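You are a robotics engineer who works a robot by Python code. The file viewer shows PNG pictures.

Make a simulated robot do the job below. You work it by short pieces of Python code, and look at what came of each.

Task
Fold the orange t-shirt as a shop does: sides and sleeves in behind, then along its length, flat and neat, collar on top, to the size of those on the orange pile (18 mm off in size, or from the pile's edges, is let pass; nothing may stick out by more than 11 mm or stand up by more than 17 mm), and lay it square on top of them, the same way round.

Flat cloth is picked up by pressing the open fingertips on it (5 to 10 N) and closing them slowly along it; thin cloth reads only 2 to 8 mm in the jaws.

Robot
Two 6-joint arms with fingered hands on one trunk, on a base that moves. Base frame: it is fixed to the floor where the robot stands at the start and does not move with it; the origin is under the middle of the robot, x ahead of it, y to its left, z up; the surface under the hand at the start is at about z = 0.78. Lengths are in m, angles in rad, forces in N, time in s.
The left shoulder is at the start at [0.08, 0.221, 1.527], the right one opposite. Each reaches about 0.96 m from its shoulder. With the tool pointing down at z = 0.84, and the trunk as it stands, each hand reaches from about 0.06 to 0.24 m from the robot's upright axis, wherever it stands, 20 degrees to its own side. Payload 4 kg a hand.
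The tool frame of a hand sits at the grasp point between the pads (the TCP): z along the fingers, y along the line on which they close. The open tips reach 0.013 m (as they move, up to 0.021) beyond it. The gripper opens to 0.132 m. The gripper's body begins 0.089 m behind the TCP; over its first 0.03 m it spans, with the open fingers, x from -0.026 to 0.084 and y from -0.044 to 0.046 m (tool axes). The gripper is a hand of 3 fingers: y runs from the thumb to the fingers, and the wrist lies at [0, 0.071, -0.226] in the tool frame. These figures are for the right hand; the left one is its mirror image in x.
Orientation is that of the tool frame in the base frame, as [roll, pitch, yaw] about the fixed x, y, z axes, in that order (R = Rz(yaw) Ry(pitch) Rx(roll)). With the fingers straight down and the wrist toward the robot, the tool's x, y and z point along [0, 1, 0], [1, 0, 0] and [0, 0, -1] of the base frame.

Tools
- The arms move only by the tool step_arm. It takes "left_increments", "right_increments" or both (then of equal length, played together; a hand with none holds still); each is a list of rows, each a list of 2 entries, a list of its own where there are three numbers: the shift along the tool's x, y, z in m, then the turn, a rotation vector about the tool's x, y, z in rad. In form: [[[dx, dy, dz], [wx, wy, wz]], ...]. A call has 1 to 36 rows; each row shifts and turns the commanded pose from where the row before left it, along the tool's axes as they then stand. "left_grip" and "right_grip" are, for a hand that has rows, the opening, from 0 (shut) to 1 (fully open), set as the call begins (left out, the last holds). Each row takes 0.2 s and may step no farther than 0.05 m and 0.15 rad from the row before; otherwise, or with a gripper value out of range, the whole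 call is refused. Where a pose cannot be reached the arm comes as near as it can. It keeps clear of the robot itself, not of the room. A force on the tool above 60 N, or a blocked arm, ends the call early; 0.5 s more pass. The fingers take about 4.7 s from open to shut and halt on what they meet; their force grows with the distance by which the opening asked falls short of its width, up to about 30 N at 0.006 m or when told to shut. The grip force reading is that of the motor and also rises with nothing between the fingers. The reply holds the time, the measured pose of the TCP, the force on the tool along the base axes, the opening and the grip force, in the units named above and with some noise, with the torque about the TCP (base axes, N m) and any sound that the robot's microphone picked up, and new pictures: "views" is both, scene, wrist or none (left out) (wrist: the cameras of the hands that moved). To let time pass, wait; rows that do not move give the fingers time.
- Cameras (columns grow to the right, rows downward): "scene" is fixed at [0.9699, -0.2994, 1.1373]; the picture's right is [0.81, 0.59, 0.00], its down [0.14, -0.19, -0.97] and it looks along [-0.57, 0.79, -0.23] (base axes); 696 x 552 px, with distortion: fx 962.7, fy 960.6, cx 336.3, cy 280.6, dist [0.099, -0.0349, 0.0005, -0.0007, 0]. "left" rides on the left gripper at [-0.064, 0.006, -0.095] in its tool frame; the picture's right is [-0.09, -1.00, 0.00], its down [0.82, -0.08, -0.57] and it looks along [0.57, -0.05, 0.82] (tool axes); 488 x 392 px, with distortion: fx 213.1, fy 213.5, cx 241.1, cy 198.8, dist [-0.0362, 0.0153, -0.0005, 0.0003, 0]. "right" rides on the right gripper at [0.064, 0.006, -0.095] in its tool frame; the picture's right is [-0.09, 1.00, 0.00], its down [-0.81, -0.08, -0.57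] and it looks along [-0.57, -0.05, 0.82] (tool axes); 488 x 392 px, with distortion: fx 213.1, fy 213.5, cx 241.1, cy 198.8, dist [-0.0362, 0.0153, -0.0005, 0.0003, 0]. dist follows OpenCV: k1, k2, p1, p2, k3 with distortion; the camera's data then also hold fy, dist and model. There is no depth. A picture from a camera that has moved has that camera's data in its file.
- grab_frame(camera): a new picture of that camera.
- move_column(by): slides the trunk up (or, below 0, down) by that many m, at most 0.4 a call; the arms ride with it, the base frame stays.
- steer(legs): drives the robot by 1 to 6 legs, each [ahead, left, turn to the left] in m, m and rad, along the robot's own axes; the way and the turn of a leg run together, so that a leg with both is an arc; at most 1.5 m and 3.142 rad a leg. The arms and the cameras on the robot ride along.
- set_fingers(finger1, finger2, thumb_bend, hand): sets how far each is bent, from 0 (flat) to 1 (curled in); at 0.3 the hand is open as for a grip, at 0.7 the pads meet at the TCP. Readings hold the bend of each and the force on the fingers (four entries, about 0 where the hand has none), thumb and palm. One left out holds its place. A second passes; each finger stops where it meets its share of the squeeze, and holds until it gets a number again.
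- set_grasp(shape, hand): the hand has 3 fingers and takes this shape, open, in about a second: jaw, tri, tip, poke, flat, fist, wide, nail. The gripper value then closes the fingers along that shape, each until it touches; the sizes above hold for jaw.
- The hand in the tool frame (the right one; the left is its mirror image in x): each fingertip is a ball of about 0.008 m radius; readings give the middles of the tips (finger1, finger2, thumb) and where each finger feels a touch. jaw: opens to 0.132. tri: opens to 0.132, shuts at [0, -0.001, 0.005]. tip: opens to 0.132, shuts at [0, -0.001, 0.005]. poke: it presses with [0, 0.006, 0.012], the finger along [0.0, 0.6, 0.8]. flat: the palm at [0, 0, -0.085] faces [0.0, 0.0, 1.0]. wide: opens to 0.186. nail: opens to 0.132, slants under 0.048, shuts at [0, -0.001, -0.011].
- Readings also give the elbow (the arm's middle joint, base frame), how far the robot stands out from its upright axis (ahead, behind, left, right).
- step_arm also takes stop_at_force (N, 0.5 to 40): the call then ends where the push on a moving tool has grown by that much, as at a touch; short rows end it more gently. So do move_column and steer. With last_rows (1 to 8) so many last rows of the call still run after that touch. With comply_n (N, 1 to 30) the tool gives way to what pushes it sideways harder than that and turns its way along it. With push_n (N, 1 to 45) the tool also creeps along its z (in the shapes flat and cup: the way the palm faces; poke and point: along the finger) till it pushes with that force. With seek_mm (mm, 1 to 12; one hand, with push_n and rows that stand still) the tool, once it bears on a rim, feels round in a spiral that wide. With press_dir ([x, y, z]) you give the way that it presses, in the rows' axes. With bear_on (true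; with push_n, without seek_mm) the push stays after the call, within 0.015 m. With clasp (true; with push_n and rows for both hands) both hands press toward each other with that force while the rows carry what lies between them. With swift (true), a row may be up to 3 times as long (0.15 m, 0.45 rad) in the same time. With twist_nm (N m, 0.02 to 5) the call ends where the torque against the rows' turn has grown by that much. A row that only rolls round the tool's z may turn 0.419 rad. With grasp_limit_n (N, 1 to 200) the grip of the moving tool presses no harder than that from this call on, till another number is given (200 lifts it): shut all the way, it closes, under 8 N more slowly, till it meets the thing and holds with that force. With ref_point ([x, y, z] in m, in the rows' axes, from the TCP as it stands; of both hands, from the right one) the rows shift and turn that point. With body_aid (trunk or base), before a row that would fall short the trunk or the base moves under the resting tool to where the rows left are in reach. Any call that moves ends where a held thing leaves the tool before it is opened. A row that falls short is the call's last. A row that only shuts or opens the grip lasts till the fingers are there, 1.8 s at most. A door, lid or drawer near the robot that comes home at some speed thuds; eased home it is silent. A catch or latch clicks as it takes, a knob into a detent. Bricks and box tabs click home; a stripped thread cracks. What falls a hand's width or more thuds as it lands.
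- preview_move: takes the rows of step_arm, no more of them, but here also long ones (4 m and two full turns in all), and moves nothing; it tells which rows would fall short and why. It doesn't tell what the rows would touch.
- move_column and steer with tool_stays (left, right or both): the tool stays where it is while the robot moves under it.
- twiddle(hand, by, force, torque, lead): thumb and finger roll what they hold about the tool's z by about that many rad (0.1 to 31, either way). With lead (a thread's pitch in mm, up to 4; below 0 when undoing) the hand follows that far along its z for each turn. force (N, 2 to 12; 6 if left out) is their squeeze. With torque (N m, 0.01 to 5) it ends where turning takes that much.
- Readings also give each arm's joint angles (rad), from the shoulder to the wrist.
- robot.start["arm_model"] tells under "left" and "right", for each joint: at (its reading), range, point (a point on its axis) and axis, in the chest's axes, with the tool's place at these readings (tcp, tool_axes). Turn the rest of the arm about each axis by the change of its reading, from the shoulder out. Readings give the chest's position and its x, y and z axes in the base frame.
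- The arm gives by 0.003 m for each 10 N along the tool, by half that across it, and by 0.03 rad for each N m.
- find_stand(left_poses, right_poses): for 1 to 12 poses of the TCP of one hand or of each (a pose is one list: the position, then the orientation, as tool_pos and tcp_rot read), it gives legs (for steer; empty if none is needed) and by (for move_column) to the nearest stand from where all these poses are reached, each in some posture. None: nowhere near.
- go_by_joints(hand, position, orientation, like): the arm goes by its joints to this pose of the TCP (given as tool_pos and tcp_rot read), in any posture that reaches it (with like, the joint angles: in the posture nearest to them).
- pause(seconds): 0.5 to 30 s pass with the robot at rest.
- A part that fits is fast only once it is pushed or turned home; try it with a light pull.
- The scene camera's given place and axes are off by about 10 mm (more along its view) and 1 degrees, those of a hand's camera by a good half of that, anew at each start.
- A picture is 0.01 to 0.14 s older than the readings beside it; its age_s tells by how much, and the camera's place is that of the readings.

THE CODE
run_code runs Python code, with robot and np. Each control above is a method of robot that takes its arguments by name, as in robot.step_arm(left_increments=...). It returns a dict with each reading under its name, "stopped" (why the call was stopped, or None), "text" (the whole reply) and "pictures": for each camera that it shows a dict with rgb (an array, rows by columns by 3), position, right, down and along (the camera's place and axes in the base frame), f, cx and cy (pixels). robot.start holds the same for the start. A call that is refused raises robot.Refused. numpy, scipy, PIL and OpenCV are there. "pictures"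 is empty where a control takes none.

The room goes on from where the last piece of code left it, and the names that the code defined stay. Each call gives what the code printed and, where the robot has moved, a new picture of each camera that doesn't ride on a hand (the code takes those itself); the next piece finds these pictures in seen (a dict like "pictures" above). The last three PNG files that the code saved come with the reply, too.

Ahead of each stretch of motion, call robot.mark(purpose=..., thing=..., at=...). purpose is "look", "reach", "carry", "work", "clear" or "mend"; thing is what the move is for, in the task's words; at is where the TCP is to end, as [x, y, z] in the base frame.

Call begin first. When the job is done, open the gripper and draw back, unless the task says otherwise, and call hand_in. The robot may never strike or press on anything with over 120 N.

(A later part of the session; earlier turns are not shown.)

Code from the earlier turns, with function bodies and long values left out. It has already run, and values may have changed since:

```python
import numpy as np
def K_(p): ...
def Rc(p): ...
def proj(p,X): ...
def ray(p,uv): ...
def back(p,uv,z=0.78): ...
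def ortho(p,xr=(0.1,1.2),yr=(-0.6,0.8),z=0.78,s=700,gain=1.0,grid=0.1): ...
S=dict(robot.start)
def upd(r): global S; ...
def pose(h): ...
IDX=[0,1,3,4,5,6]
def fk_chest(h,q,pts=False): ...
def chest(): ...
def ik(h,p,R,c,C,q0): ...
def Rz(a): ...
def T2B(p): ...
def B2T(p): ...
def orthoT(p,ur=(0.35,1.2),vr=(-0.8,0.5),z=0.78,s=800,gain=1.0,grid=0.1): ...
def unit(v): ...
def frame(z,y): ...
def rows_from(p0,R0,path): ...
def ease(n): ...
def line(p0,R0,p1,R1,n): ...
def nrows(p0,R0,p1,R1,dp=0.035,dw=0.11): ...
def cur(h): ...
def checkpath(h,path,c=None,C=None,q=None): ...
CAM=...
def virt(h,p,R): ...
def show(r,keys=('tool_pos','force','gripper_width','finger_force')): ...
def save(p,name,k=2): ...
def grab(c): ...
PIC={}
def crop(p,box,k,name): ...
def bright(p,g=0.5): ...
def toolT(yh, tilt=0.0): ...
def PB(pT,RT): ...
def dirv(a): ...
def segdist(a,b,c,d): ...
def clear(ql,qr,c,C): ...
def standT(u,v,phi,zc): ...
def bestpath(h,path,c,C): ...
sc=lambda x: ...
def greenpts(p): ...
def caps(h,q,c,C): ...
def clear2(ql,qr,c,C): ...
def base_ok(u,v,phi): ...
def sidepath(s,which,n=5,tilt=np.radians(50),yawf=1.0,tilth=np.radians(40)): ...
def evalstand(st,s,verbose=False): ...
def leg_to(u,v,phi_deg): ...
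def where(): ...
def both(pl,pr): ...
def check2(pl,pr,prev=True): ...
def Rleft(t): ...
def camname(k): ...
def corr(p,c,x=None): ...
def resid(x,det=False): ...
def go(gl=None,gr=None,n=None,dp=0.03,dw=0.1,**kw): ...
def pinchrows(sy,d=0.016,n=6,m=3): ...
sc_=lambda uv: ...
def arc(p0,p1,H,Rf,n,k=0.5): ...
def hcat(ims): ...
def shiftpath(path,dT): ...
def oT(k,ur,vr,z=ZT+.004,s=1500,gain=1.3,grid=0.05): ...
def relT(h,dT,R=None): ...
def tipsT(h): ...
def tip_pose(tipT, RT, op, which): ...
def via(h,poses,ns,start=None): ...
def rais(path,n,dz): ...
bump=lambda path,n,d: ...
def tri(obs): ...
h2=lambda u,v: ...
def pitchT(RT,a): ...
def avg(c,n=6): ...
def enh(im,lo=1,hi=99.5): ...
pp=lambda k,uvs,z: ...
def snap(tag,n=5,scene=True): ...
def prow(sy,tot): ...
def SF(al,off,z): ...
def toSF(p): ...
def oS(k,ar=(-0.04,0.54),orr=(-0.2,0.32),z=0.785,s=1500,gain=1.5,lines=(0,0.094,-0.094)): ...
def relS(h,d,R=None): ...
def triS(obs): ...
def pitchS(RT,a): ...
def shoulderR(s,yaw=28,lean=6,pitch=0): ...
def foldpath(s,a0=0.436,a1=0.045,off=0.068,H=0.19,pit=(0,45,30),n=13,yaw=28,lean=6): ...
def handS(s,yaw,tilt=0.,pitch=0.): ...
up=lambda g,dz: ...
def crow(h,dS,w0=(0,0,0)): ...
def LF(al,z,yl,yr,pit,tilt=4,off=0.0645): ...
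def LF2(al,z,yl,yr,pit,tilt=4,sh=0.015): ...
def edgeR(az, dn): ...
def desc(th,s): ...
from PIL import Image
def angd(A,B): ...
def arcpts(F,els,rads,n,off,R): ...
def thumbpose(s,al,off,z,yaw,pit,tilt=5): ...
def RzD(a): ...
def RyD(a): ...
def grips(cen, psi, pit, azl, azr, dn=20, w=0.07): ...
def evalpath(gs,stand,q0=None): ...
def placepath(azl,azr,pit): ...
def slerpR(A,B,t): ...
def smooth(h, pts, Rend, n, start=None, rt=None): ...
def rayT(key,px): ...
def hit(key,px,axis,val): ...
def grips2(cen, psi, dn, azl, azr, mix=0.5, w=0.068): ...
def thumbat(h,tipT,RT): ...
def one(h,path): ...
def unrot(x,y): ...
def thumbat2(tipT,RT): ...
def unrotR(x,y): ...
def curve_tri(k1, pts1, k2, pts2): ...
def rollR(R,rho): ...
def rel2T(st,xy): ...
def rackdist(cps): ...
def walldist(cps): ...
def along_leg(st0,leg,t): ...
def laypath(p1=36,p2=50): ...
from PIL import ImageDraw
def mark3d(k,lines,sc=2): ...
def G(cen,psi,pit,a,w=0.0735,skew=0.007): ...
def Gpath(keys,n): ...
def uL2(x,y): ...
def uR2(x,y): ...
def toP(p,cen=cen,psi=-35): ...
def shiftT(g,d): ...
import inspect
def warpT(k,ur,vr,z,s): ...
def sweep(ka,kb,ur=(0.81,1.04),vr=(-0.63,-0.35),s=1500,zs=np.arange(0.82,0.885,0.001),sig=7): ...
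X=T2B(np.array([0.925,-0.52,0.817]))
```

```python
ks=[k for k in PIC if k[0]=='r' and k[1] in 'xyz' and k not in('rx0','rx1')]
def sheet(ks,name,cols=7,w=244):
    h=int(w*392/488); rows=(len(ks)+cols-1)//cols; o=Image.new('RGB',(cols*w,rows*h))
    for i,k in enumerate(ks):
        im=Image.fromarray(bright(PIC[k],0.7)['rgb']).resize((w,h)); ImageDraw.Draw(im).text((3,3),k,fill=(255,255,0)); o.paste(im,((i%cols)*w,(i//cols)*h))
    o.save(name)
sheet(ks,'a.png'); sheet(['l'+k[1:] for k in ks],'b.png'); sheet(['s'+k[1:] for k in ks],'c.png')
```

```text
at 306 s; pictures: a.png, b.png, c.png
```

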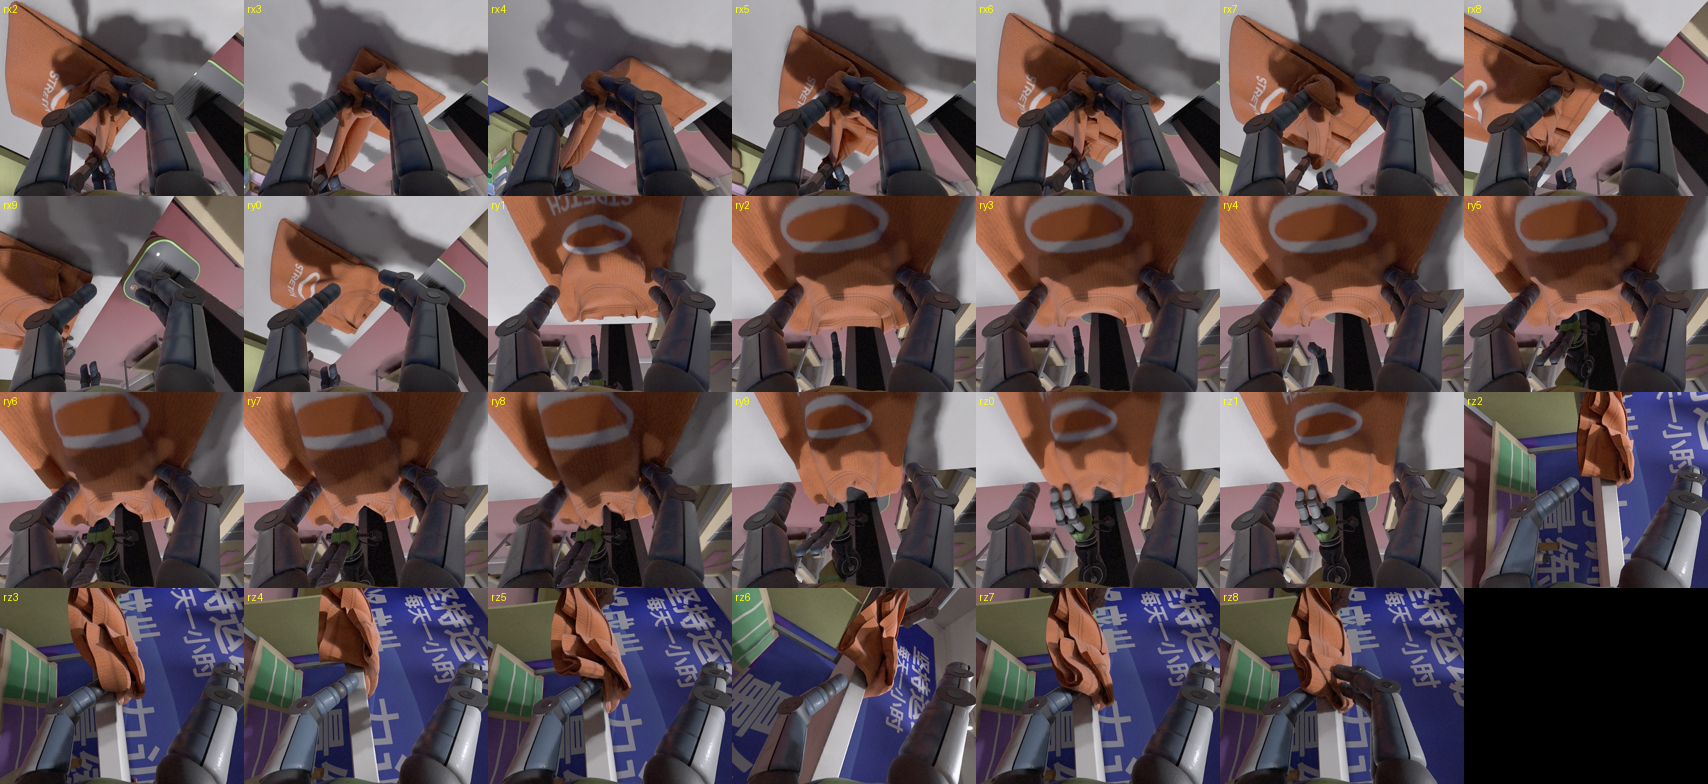

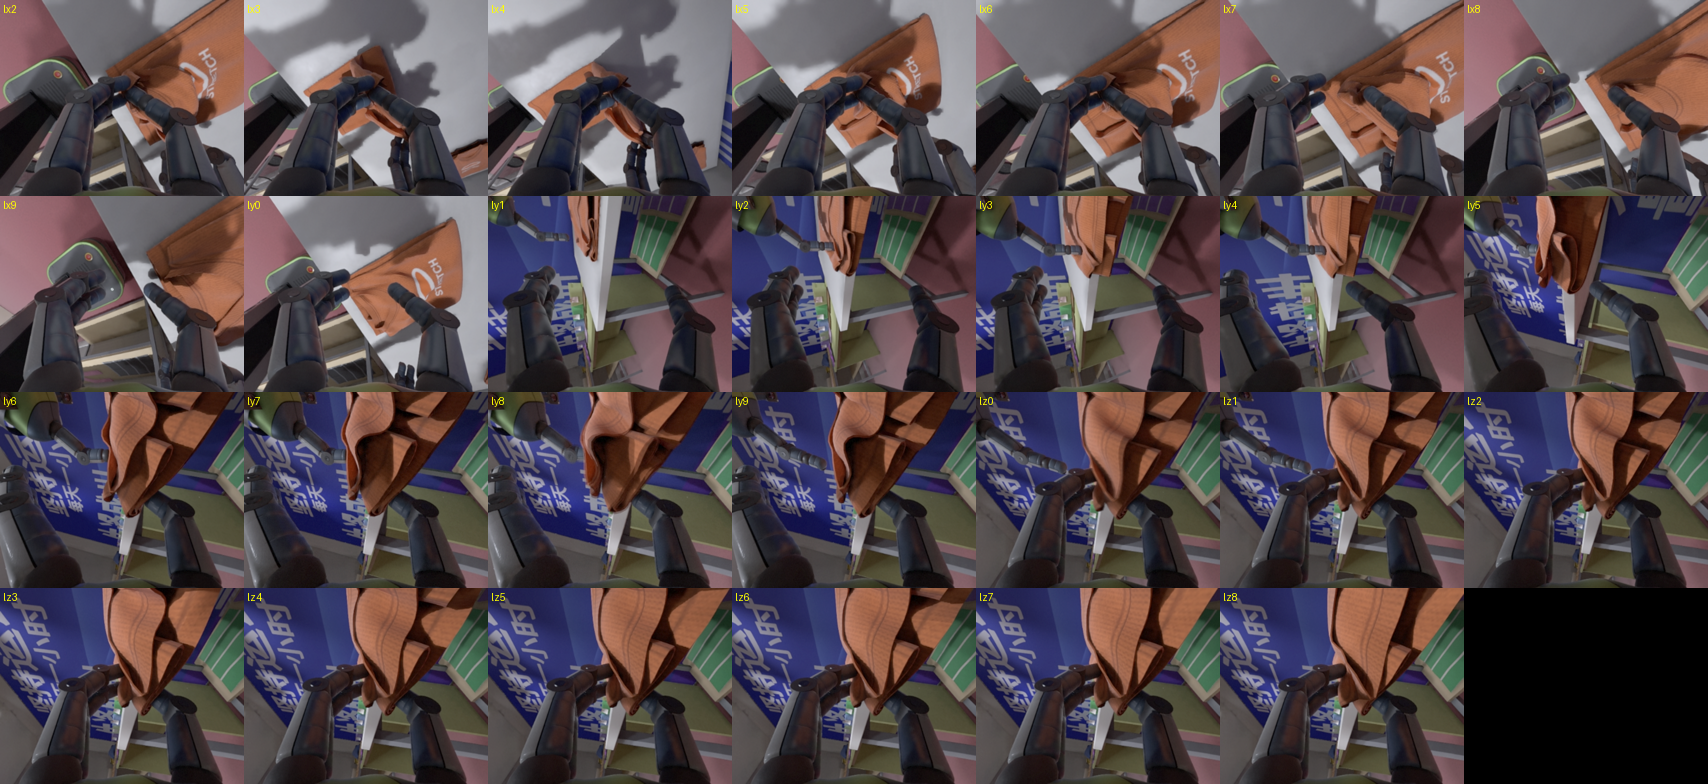

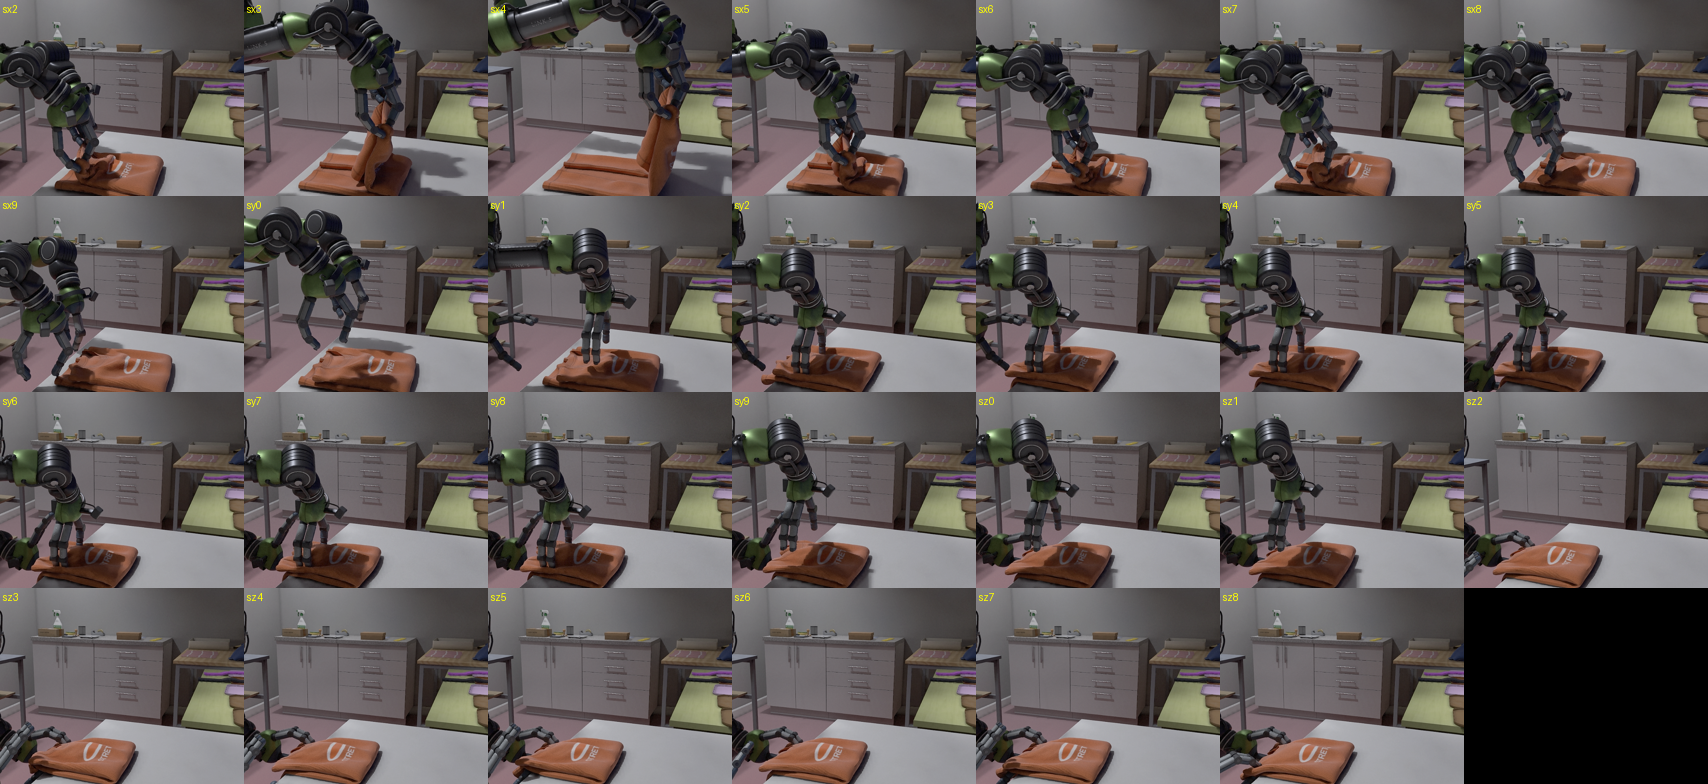

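```python
def grid(ka,kb,ur,vr,zs,us,vs,thr=0.8):
    Z,Cn=sweep(ka,kb,ur,vr,1500,zs)
    print('      '+' '.join('%5.2f'%v for v in vs))
    for u in us:
        i=int((ur[1]-u)*1500)
        print('%5.3f '%u+' '.join(('%5d'%round(Z[i,int((vr[1]-v)*1500)]*1000) if Cn[i,int((vr[1]-v)*1500)]>thr else '    .') for v in vs))
for k in('ry0','ly0','ry1','ry2'): print(k,B2T(corr(PIC[k],camname(k))['position']).round(3))
hcat([oT('ry0',(0.40,0.75),(-0.16,0.16),z=0.81,s=1600),oT('ly0',(0.40,0.75),(-0.16,0.16),z=0.81,s=1600),oT('ry1',(0.40,0.75),(-0.16,0.16),z=0.81,s=1600)]).save('a.png')
crop(PIC['sy0'],(140,400,520,552),3,'b.png'); crop(PIC['sz2'],(20,410,420,552),3,'c.png')
```

```text
ry0 [ 0.567 -0.041  1.   ]
ly0 [0.541 0.258 1.003]
ry1 [0.635 0.1   0.945]
ry2 [0.556 0.098 0.903]
at 306 s; pictures: a.png, b.png, c.png
```

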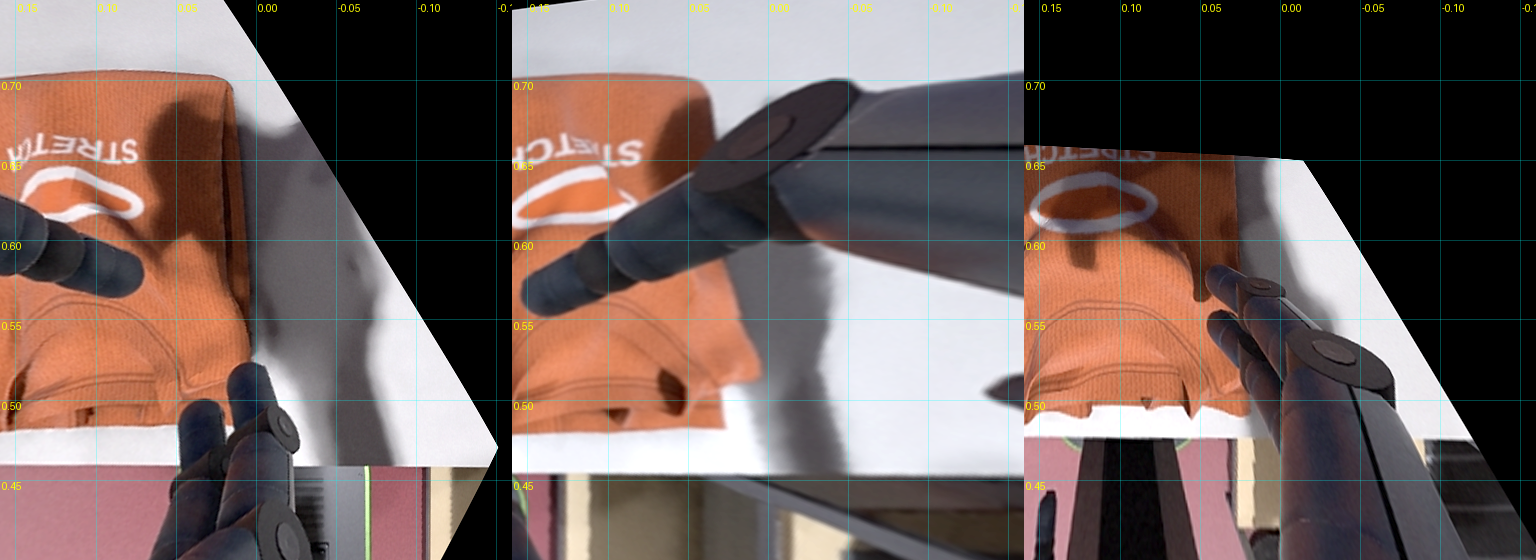

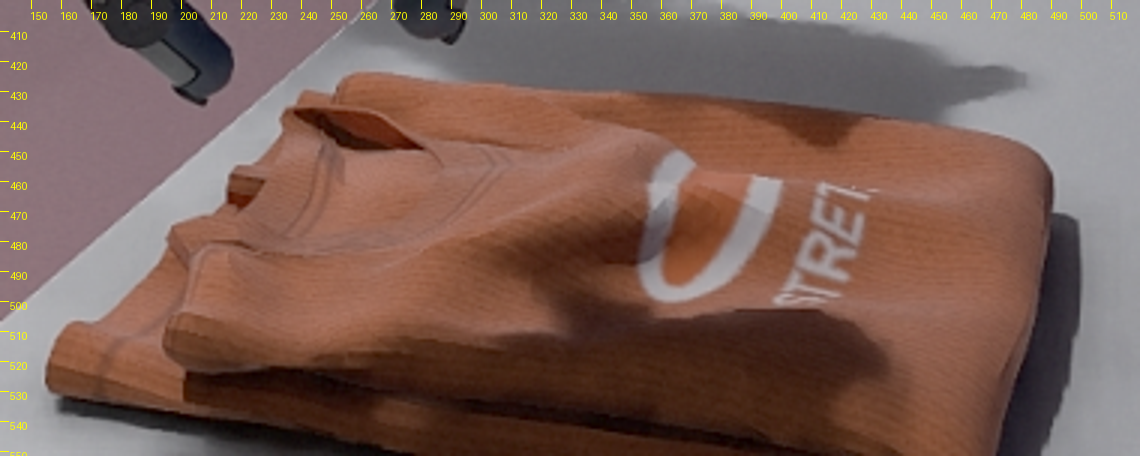

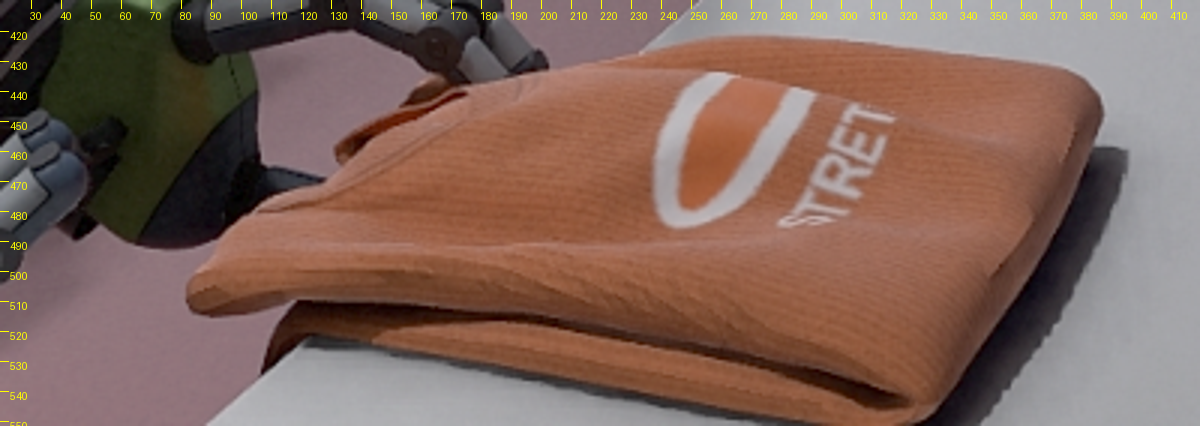

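```python
ims=[]
for z in (0.845,0.852,0.859,0.866):
    a=np.array(oT('rx1',(0.885,1.0),(-0.58,-0.42),z=z,s=3500,gain=1.3,grid=0).convert('L')).astype(float)
    b=np.array(oT('lx1',(0.885,1.0),(-0.58,-0.42),z=z,s=3500,gain=1.3,grid=0).convert('L')).astype(float)
    n=lambda x:np.clip((x-np.median(x[:250]))*2+128,0,255)
    I=Image.fromarray(np.stack([n(a),n(b),n(b)],-1).astype(np.uint8)); ImageDraw.Draw(I).text((5,5),str(z),fill=(255,255,0)); ims.append(I)
o=Image.new('RGB',(ims[0].width*2,ims[0].height*2))
for i,I in enumerate(ims): o.paste(I,((i%2)*I.width,(i//2)*I.height))
o.save('a.png')
for k in ('lx0','rx0'):
    pass
hcat([oT('lx0',(0.885,1.0),(-0.58,-0.38),z=0.852,s=3000,gain=1.3),oT('lx1',(0.885,1.0),(-0.58,-0.38),z=0.852,s=3000,gain=1.3)]).save('b.png')
```

```text
at 306 s; pictures: a.png, b.png
```

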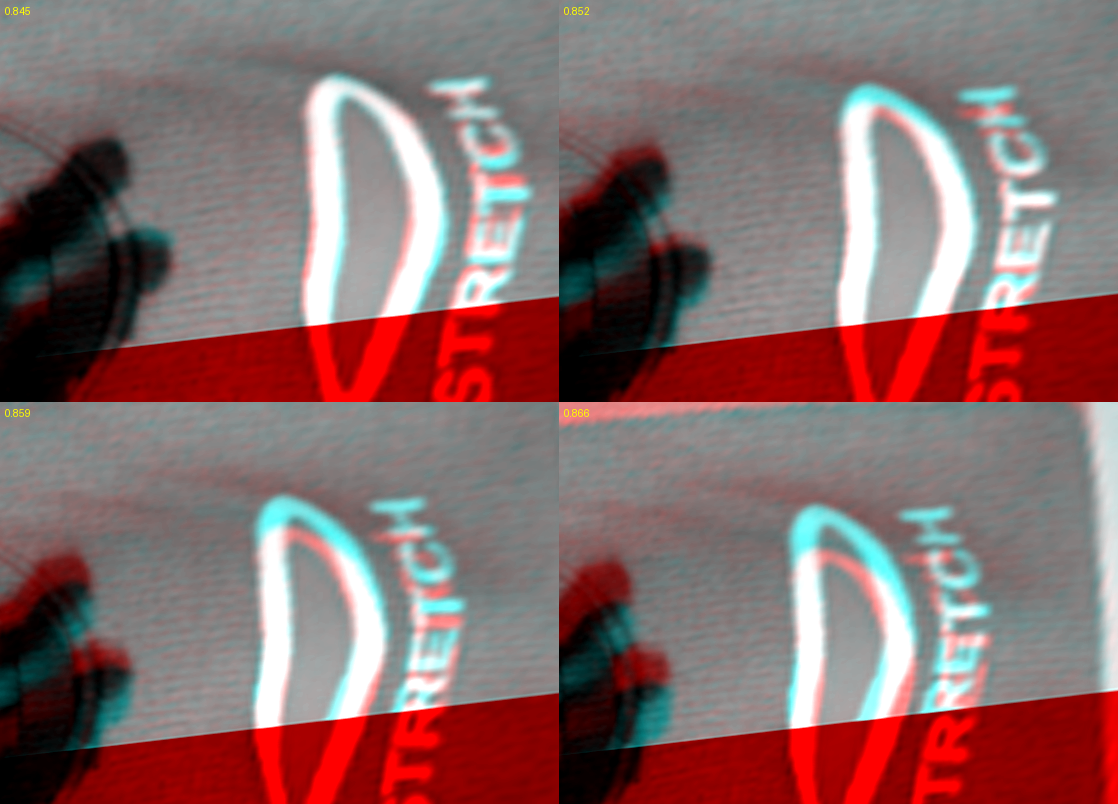

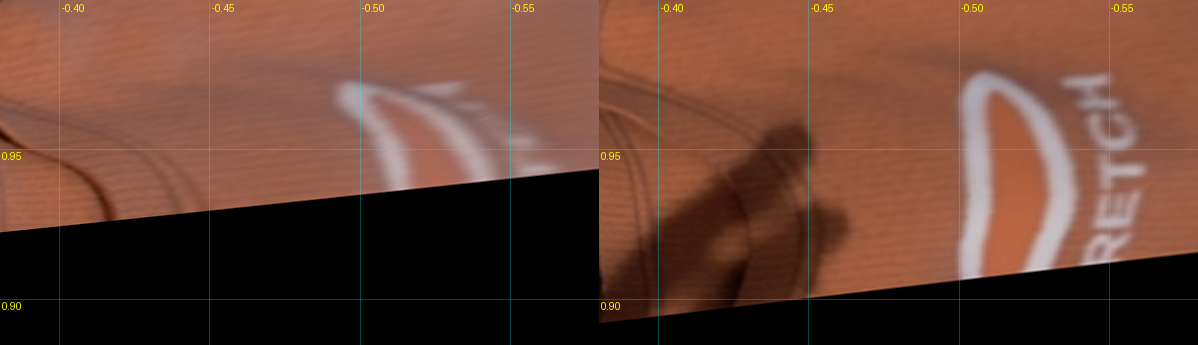

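```python
def toolpt(key,px,x=0.0):
    h=camname(key); p=corr(PIC[key],h); p0=PIC[key]
    Rcam=np.array([p0['right'],p0['down'],p0['along']]); Rt=np.array([CAM[h][k] for k in('right','down','along')]) if 'right' in CAM[h] else None
    R=Rcam.T@Rt; o=p0['position']-R@np.array(CAM[h]['pos'])
    d=R.T@ray(p,[px])[0]; c=R.T@(p['position']-o); t=(x-c[0])/d[0]; return (c+t*d).round(4)
print(CAM['left'])
try:
    for n,px,x in(('tip',(266,184),0),('ball',(290,202),0),('knuckle',(362,229),-0.012),('mid out',(330,203),0)): print(n,toolpt('lx0',px,x))
    for n,px,x in(('tip',(445,216),0),('knuckle',(457,264),-0.012)): print('open',n,toolpt('lx1',px,x))
except Exception as e: print(e)
print(S['left_fingertips'],S['left_bend'],S['left_shape'],S['right_fingertips'],S['right_bend'])
print('lower pile shirt neck',tri([('lx0',(265,123)),('rx0',(229,90))]))
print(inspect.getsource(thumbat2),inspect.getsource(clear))
```

```text
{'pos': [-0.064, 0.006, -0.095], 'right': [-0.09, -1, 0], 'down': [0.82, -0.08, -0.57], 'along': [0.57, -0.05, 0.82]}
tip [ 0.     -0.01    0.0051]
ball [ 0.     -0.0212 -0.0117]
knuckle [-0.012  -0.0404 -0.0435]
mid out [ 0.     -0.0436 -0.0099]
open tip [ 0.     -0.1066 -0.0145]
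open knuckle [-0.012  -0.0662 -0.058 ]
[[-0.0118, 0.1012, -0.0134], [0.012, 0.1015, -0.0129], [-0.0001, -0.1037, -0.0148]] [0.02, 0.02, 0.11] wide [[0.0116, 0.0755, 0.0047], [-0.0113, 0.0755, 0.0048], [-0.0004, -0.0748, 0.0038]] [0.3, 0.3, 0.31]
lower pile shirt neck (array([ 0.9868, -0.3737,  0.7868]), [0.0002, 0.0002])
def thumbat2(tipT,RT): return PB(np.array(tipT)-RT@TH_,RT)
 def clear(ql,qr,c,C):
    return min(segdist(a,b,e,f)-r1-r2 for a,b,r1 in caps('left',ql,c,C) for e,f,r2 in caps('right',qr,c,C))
at 306 s; pictures: none, as the robot has not moved
```

```python
c,C=chest()
THc=np.array([0,-0.018,0.004])
def patpose(u,v,z,az=-84,dn=35):
    RT=edgeR(az,dn); return PB(np.array([u,v,z])-RT@THc,RT)
pl,Rl=cur('left'); pr,Rr=cur('right')
A=patpose(0.935,-0.533,0.888)
Lp=smooth('left',[[0.96,-0.455,0.95],B2T(A[0])],A[1],16)
for tgt,dz in (([0.745,-0.36,0.94],-6),([0.74,-0.34,0.93],-10),([0.75,-0.38,0.92],0)):
    Rp=smooth('right',[tgt],Rz(np.radians(dz))@Rr,16)
    ol,o_r=check2(Lp,Rp,prev=False)
    print(' rack',np.round([rackdist(caps('right',o[0],c,C)) for o in o_r[::3]],3),'wall',np.round([walldist(caps('left',o[0],c,C)) for o in ol[::3]],3))
    p,R=Rp[-1]; q=dict(PIC['rx1']); q['position']=p+R@np.array(CAM['right']['pos'])
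    for k in('right','down','along'): q[k]=R@np.array(CAM['right'][k])
    print(B2T(q['position']).round(3),[proj(q,T2B(np.array([u,v,0.84]))[None,None])[0,0].round(0).tolist() for u,v in((0.82,-0.37),(0.82,-0.61),(1.02,-0.37),(1.02,-0.61),(0.93,-0.51))])
B_=patpose(0.935,-0.533,0.83); print([ (o[0][IDX].round(2),round(o[1],4),round(o[2],2)) for o in checkpath('left',Lp+[B_])[-2:]])
print(robot.preview_move(**both(Lp,Rp))['text'])
```

```text
err 0.0 0.0 margin 0.16 0.7 clear [0.06 0.06 0.06 0.06 0.07 0.07 0.07 0.08 0.08 0.08 0.08 0.08 0.08 0.08 0.08 0.08]
end q [-0.04  0.73  0.74  0.14 -1.24 -0.55] [-0.5   0.02  1.79  0.47 -1.28  0.62]
 rack [0.076 0.074 0.072 0.073 0.069 0.067] wall [0.145 0.149 0.156 0.164 0.173 0.18 ]
[ 0.713 -0.298  1.031] [[189.0, 155.0], [330.0, 179.0], [182.0, 17.0], [306.0, 81.0], [274.0, 105.0]]
err 0.0 0.0 margin 0.16 0.7 clear [0.06 0.06 0.06 0.07 0.07 0.07 0.08 0.08 0.08 0.08 0.08 0.08 0.08 0.08 0.08 0.08]
end q [-0.04  0.73  0.74  0.14 -1.24 -0.55] [-0.58 -0.02  1.81  0.39 -1.19  0.75]
 rack [0.077 0.076 0.078 0.081 0.081 0.083] wall [0.145 0.149 0.156 0.164 0.173 0.18 ]
[ 0.713 -0.276  1.021] [[205.0, 147.0], [337.0, 165.0], [185.0, 6.0], [308.0, 68.0], [280.0, 93.0]]
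err 0.0 0.0 margin 0.16 0.7 clear [0.06 0.06 0.06 0.07 0.07 0.07 0.07 0.08 0.08 0.08 0.09 0.09 0.09 0.1  0.1  0.1 ]
end q [-0.04  0.73  0.74  0.14 -1.24 -0.55] [-0.42  0.07  1.68  0.56 -1.31  0.42]
 rack [0.076 0.071 0.065 0.062 0.055 0.05 ] wall [0.145 0.149 0.156 0.164 0.173 0.18 ]
[ 0.712 -0.322  1.011] [[183.0, 148.0], [340.0, 192.0], [194.0, 8.0], [321.0, 88.0], [285.0, 108.0]]
[(array([-0.04,  0.73,  0.74,  0.14, -1.24, -0.55]), np.float64(0.0), np.float64(0.7)), (array([-0.04,  0.9 ,  0.21,  0.16, -0.88, -0.6 ]), np.float64(0.004), np.float64(0.18))]
every row is in reach
left fingertips at the last pose, as now bent (base frame): [[1.073, -0.241, 0.996], [1.095, -0.231, 0.996], [1.033, -0.128, 0.829]]
right fingertips at the last pose, as now bent (base frame): [[0.866, -0.154, 0.969], [0.857, -0.17, 0.954], [0.815, -0.05, 0.873]]
at 306 s; pictures: scene
```

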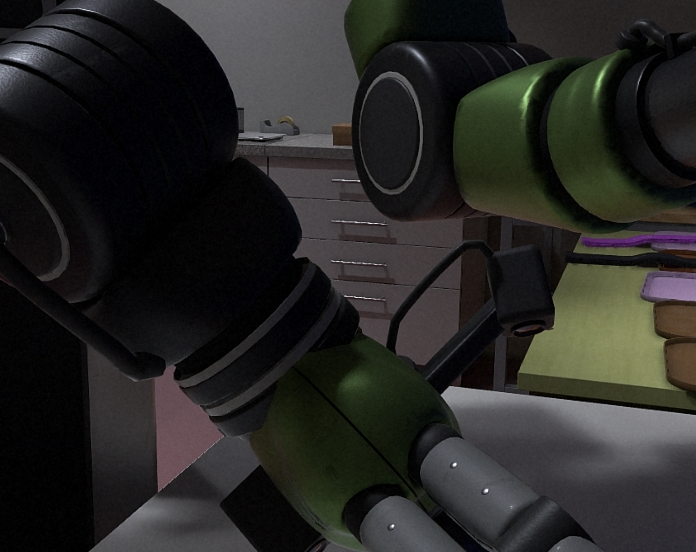

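```python
for dn in (40,44,48):
    A=patpose(0.934,-0.527,0.888,-84,dn); B_=patpose(0.934,-0.527,0.825,-84,dn)
    Lp=smooth('left',[[0.958,-0.45,0.955],B2T(A[0])],A[1],18)
    print(dn,[ (o[0][IDX].round(2),round(o[1],4),round(o[2],2)) for o in checkpath('left',Lp+[B_])[-2:]])
    print([ B2T(p+R@np.array([0,-max(0.018,0.104-0.095*(i+1)*0.2/5.0),0])).round(3).tolist() for i,(p,R) in enumerate(Lp) if i%3==2])
```

```text
40 [(array([-0.05,  0.77,  0.69,  0.09, -1.31, -0.52]), np.float64(0.0), np.float64(0.66)), (array([-0.05,  0.91,  0.21,  0.09, -0.96, -0.54]), np.float64(0.0087), np.float64(0.18))]
[[0.966, -0.311, 0.899], [0.96, -0.356, 0.905], [0.953, -0.403, 0.905], [0.945, -0.446, 0.896], [0.938, -0.484, 0.885], [0.932, -0.513, 0.877]]
44 [(array([-0.06,  0.84,  0.58,  0.05, -1.33, -0.51]), np.float64(0.0), np.float64(0.54)), (array([-0.06,  0.93,  0.21,  0.05, -1.01, -0.5 ]), np.float64(0.0148), np.float64(0.18))]
[[0.966, -0.311, 0.9], [0.96, -0.355, 0.906], [0.952, -0.402, 0.907], [0.945, -0.445, 0.898], [0.938, -0.483, 0.886], [0.932, -0.512, 0.878]]
48 [(array([-0.07,  0.96,  0.37,  0.02, -1.3 , -0.49]), np.float64(0.0), np.float64(0.33)), (array([-0.07,  0.94,  0.21,  0.01, -1.06, -0.47]), np.float64(0.0216), np.float64(0.18))]
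[[0.966, -0.31, 0.9], [0.959, -0.354, 0.908], [0.952, -0.401, 0.908], [0.944, -0.444, 0.9], [0.937, -0.482, 0.888], [0.932, -0.511, 0.879]]
at 306 s; pictures: none, as the robot has not moved
```

```python
A=patpose(0.934,-0.532,0.886,-84,34)
Lp=smooth('left',[[0.958,-0.45,0.955],B2T(A[0])],A[1],20)
Rp=smooth('right',[[0.745,-0.355,0.945]],Rz(np.radians(-6))@Rr,20)
robot.mark(purpose='reach',thing='orange t-shirt',at=[float(x) for x in A[0]])
r=robot.step_arm(**both(Lp,Rp),left_grip=0.08); upd(r); show(r); print(tipsT('left').round(3),S['left_bend']); where()
snap('p0',n=5,scene=False)
```

```text
t 310.9 stopped None
  left T [0.9345, -0.5391, 0.9034] {'force': [0.1, -0.8, -0.4], 'gripper_width': 0.015, 'finger_force': 0.0}
  right T [0.7447, -0.3553, 0.9453] {'force': [1.2, 0.9, 0.2], 'gripper_width': 0.1303, 'finger_force': 0.0}
[[ 0.923 -0.552  0.912]
 [ 0.947 -0.55   0.914]
 [ 0.934 -0.533  0.888]] [0.66, 0.66, 0.65]
stand [0.341  0.0309] -52.36 chest [0.3145, 0.1411, 1.4219]
at 311 s; pictures: scene, a.png, b.png
```

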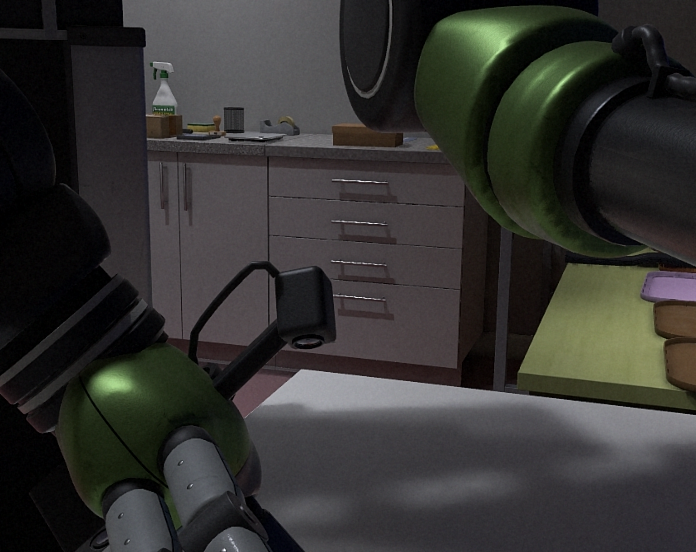

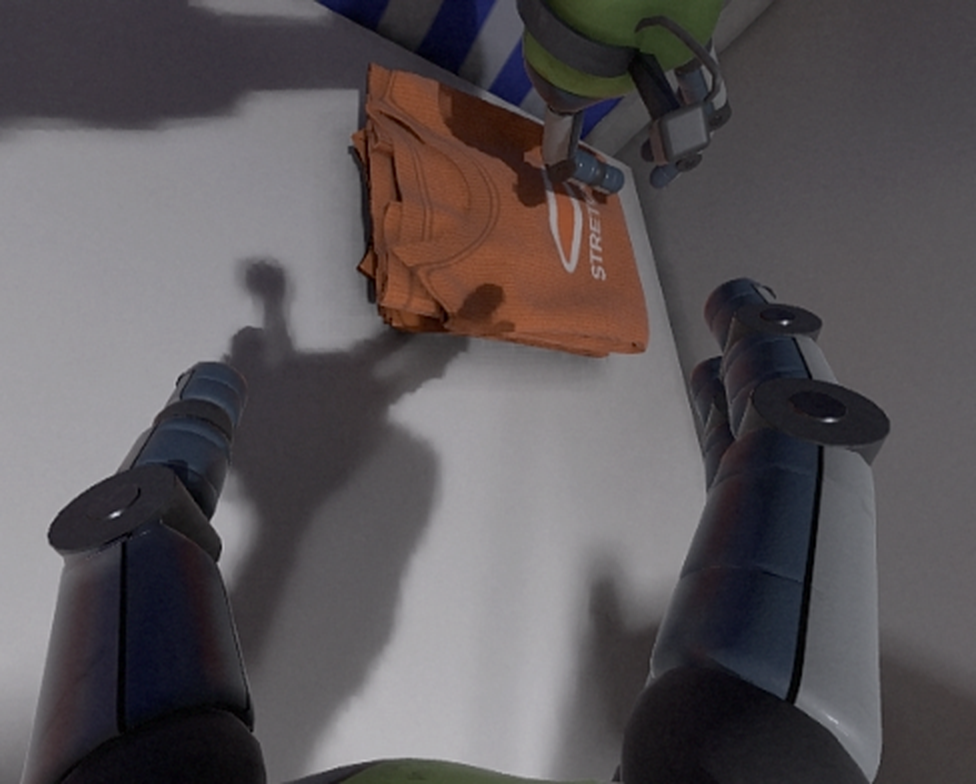

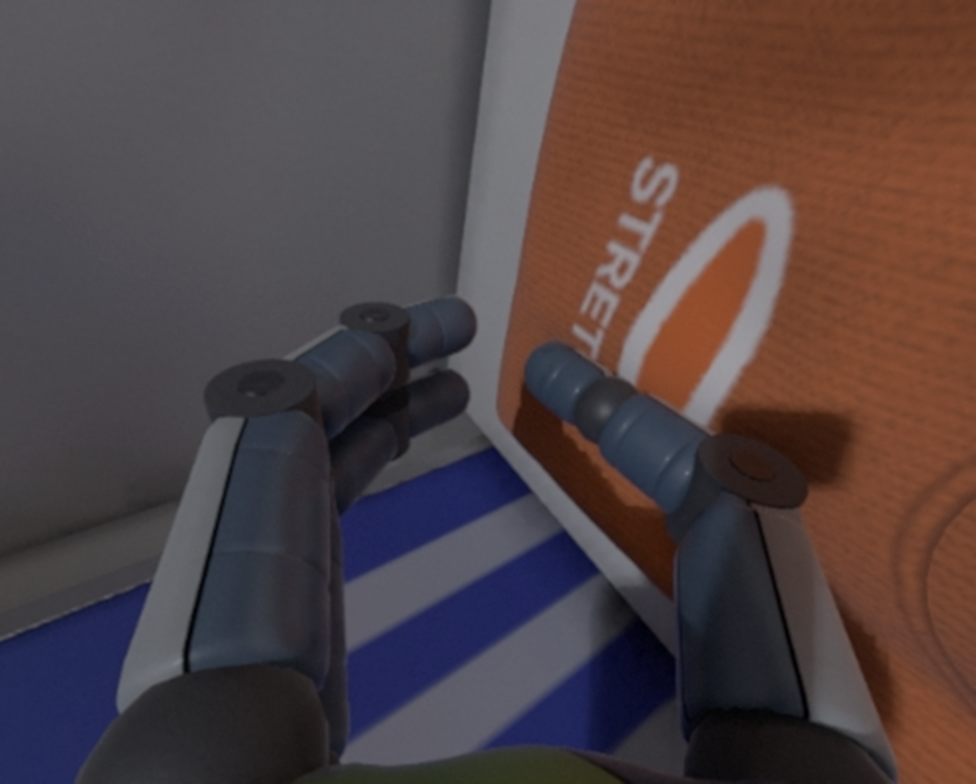

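```python
for k in('lp0','rp0'): print(k,B2T(corr(PIC[k],camname(k))['position']).round(3))
us=np.arange(0.99,0.83,-0.01); vs=np.arange(-0.385,-0.60,-0.015)
for a,b in(('lp0','rx1'),('lp0','lx1'),('rp0','rx1')):
    print(a,b); grid(a,b,(0.81,1.04),(-0.63,-0.35),np.arange(0.828,0.868,0.001),us,vs,0.85)
crop(bright(PIC['rp0'],0.8),(165,25,335,190),6,'a.png')
```

```text
lp0 [ 0.866 -0.466  0.969]
rp0 [ 0.707 -0.297  1.042]
lp0 rx1
      -0.39 -0.40 -0.42 -0.43 -0.45 -0.46 -0.48 -0.49 -0.51 -0.52 -0.54 -0.55 -0.57 -0.58 -0.60
0.990     .     .     .     .     .     .     .     .     .     .     .     .     .     .   849
0.980     .     .     .     .     .     .     .     .     .     .     .     .     .     .   848
0.970     .     .     .     .     .     .     .     .     .     .     .     .     .     .   849
0.960     .     .     .     .     .     .     .     .     .     .     .     .     .     .   849
0.950     .     .     .     .     .     .     .     .     .     .     .     .     .     .   850
0.940     .     .     .     .     .     .     .     .     .     .   855     .     .     .   850
0.930     .     .     .     .     .     .     .     .   856   855   855     .     .     .   847
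0.920     .     .     .     .     .     .     .     .   854   853   853     .     .     .   846
0.910     .     .     .     .     .     .     .   852   851   850   850     .     .     .   846
0.900     .     .     .     .     .     .     .     .   850   848   847     .     .     .   847
0.890     .     .     .     .     .     .     .     .   849   847   846     .     .     .   847
0.880     .     .     .     .     .     .     .     .     .     .     .     .     .     .   847
0.870     .     .     .     .     .     .     .     .     .     .     .     .     .     .     .
0.860     .     .     .     .     .     .     .     .     .     .     .     .     .     .     .
0.850     .     .     .     .     .     .     .     .     .     .     .     .     .     .     .
0.840     .     .     .     .     .     .     .     .     .     .     .     .     .     .     .
0.830     .     .     .     .     .     .     .     .     .     .     .     .     .     .     .
lp0 lx1
      -0.39 -0.40 -0.42 -0.43 -0.45 -0.46 -0.48 -0.49 -0.51 -0.52 -0.54 -0.55 -0.57 -0.58 -0.60
0.990     .     .     .     .     .     .     .     .     .     .     .     .     .     .   850
0.980     .     .     .     .     .     .     .     .     .     .     .     .     .     .   851
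0.970     .     .     .     .     .     .     .     .     .     .     .     .     .     .   851
0.960     .     .     .     .     .     .     .     .     .     .     .     .     .     .   851
0.950     .     .     .     .     .     .     .     .     .     .     .     .     .     .   852
0.940     .     .     .     .     .     .     .     .     .     .     .   855     .     .   852
0.930     .     .     .     .     .     .     .     .   856   855   855     .     .     .     .
0.920     .     .     .     .     .     .     .     .     .     .     .     .     .     .     .
0.910     .     .     .     .     .     .     .     .     .     .     .     .     .     .     .
0.900     .     .     .     .     .     .     .     .     .     .     .     .     .     .     .
0.890     .     .     .     .     .     .     .     .     .     .     .     .     .     .     .
0.880     .     .     .     .     .     .     .     .     .     .     .     .     .     .     .
0.870     .     .     .     .     .     .     .     .     .     .     .     .     .     .     .
0.860     .     .     .     .     .     .     .     .     .     .     .     .     .     .     .
0.850     .     .     .     .     .     .     .     .     .     .     .     .     .     .     .
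0.840     .     .     .     .     .     .     .     .     .     .     .     .     .     .     .
0.830     .     .     .     .     .     .     .     .     .     .     .     .     .     .     .
rp0 rx1
      -0.39 -0.40 -0.42 -0.43 -0.45 -0.46 -0.48 -0.49 -0.51 -0.52 -0.54 -0.55 -0.57 -0.58 -0.60
0.990   840     .     .     .     .     .     .     .     .     .     .     .     .     .     .
0.980     .     .     .     .     .     .     .     .     .     .     .     .     .     .     .
0.970     .     .     .     .     .     .     .     .     .     .     .     .     .     .     .
0.960     .   842     .     .     .     .     .     .     .     .     .     .     .     .   853
0.950     .     .     .     .     .     .     .     .   844     .     .   828   828     .   852
0.940   833     .     .     .     .     .     .   856   850   839   840   830   828     .   851
0.930   836     .     .     .     .     .     .     .   854   842   851   834   851     .   852
0.920   840     .     .     .     .     .     .     .   851   860   842   835   849     .   855
0.910     .     .     .     .     .     .     .   868   852   848   842   832   846     .   852
0.900     .     .     .     .     .     .     .   853   852   848   841   845   845     .   851
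0.890     .     .     .     .     .     .     .   854   849   846   842   844   844     .   850
0.880     .     .     .     .     .     .     .     .   847   845   843   843   844     .   853
0.870     .     .     .     .     .     .     .     .     .   845     .     .     .   859   855
0.860   844     .     .     .     .     .     .     .     .     .     .     .     .   861   856
0.850   845     .     .     .     .     .     .     .     .     .     .     .     .   857   855
0.840     .     .     .     .     .     .     .     .     .     .     .     .   868   864   856
0.830     .     .     .     .     .     .     .     .     .     .     .     .     .     .     .
at 311 s; pictures: a.png
```

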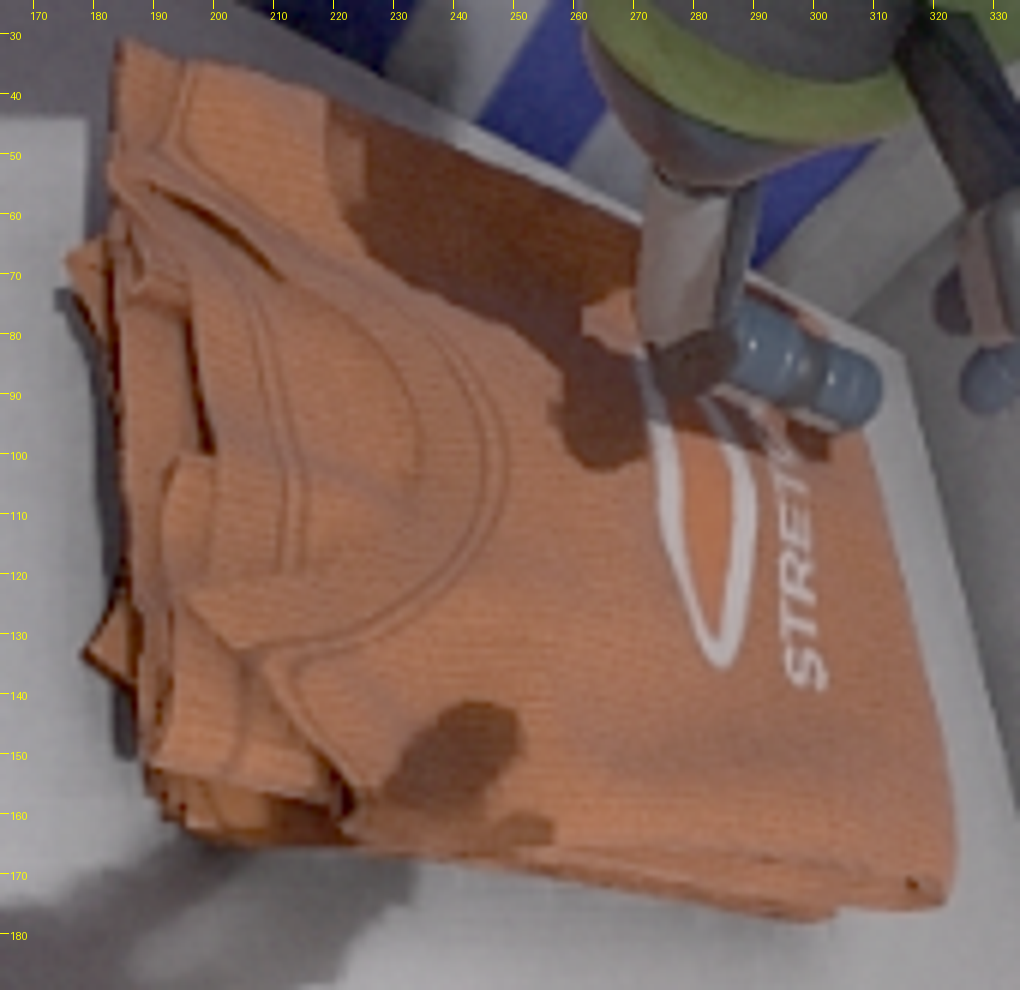

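```python
p,R=cur('left')
robot.mark(purpose='work',thing='orange t-shirt',at=[float(p[0]),float(p[1]),float(p[2]-0.05)])
r=robot.move_column(by=-0.056,stop_at_force=7); upd(r); show(r); print(tipsT('left').round(4),S['left_bend'],S['left_finger forces'])
PIC['rp1']=grab('right'); PIC['lp1']=grab('left')
p,R=cur('left')
up=line(p,R,p+np.array([0,0,0.05])+T2B(np.array([-0.0,0.003,0])),R,5)
robot.mark(purpose='clear',thing='orange t-shirt',at=[float(x) for x in up[-1][0]])
r=robot.step_arm(**both(up,None)); upd(r); show(r); where()
snap('p2',n=6,scene=False); save(PIC['lp1'],'c.png')
```

```text
t 314.9 stopped the force on the tool changed by as much as was asked; the commanded pose is now the measured one
  left T [0.9355, -0.5393, 0.8546] {'force': [-1.3, -1.3, 3.7], 'gripper_width': 0.0148, 'finger_force': 0.1}
  right T [0.7443, -0.3562, 0.893] {'force': [0.6, 0.5, -0.1], 'gripper_width': 0.1303, 'finger_force': 0.0}
[[ 0.9244 -0.5527  0.8633]
 [ 0.9485 -0.5501  0.8648]
 [ 0.9354 -0.5333  0.8393]] [0.66, 0.66, 0.65] [0.1, 0.0, 0.0, 0.1, 0.0, 0.0]
t 316.7 stopped None
  left T [0.9352, -0.5356, 0.903] {'force': [0.1, -0.7, -0.4], 'gripper_width': 0.016, 'finger_force': 0.1}
  right T [0.7448, -0.3558, 0.8931] {'force': [0.9, 0.3, -0.3], 'gripper_width': 0.1303, 'finger_force': 0.1}
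stand [0.341  0.0309] -52.36 chest [0.3144, 0.1412, 1.3679]
at 317 s; pictures: scene, a.png, b.png, c.png
```

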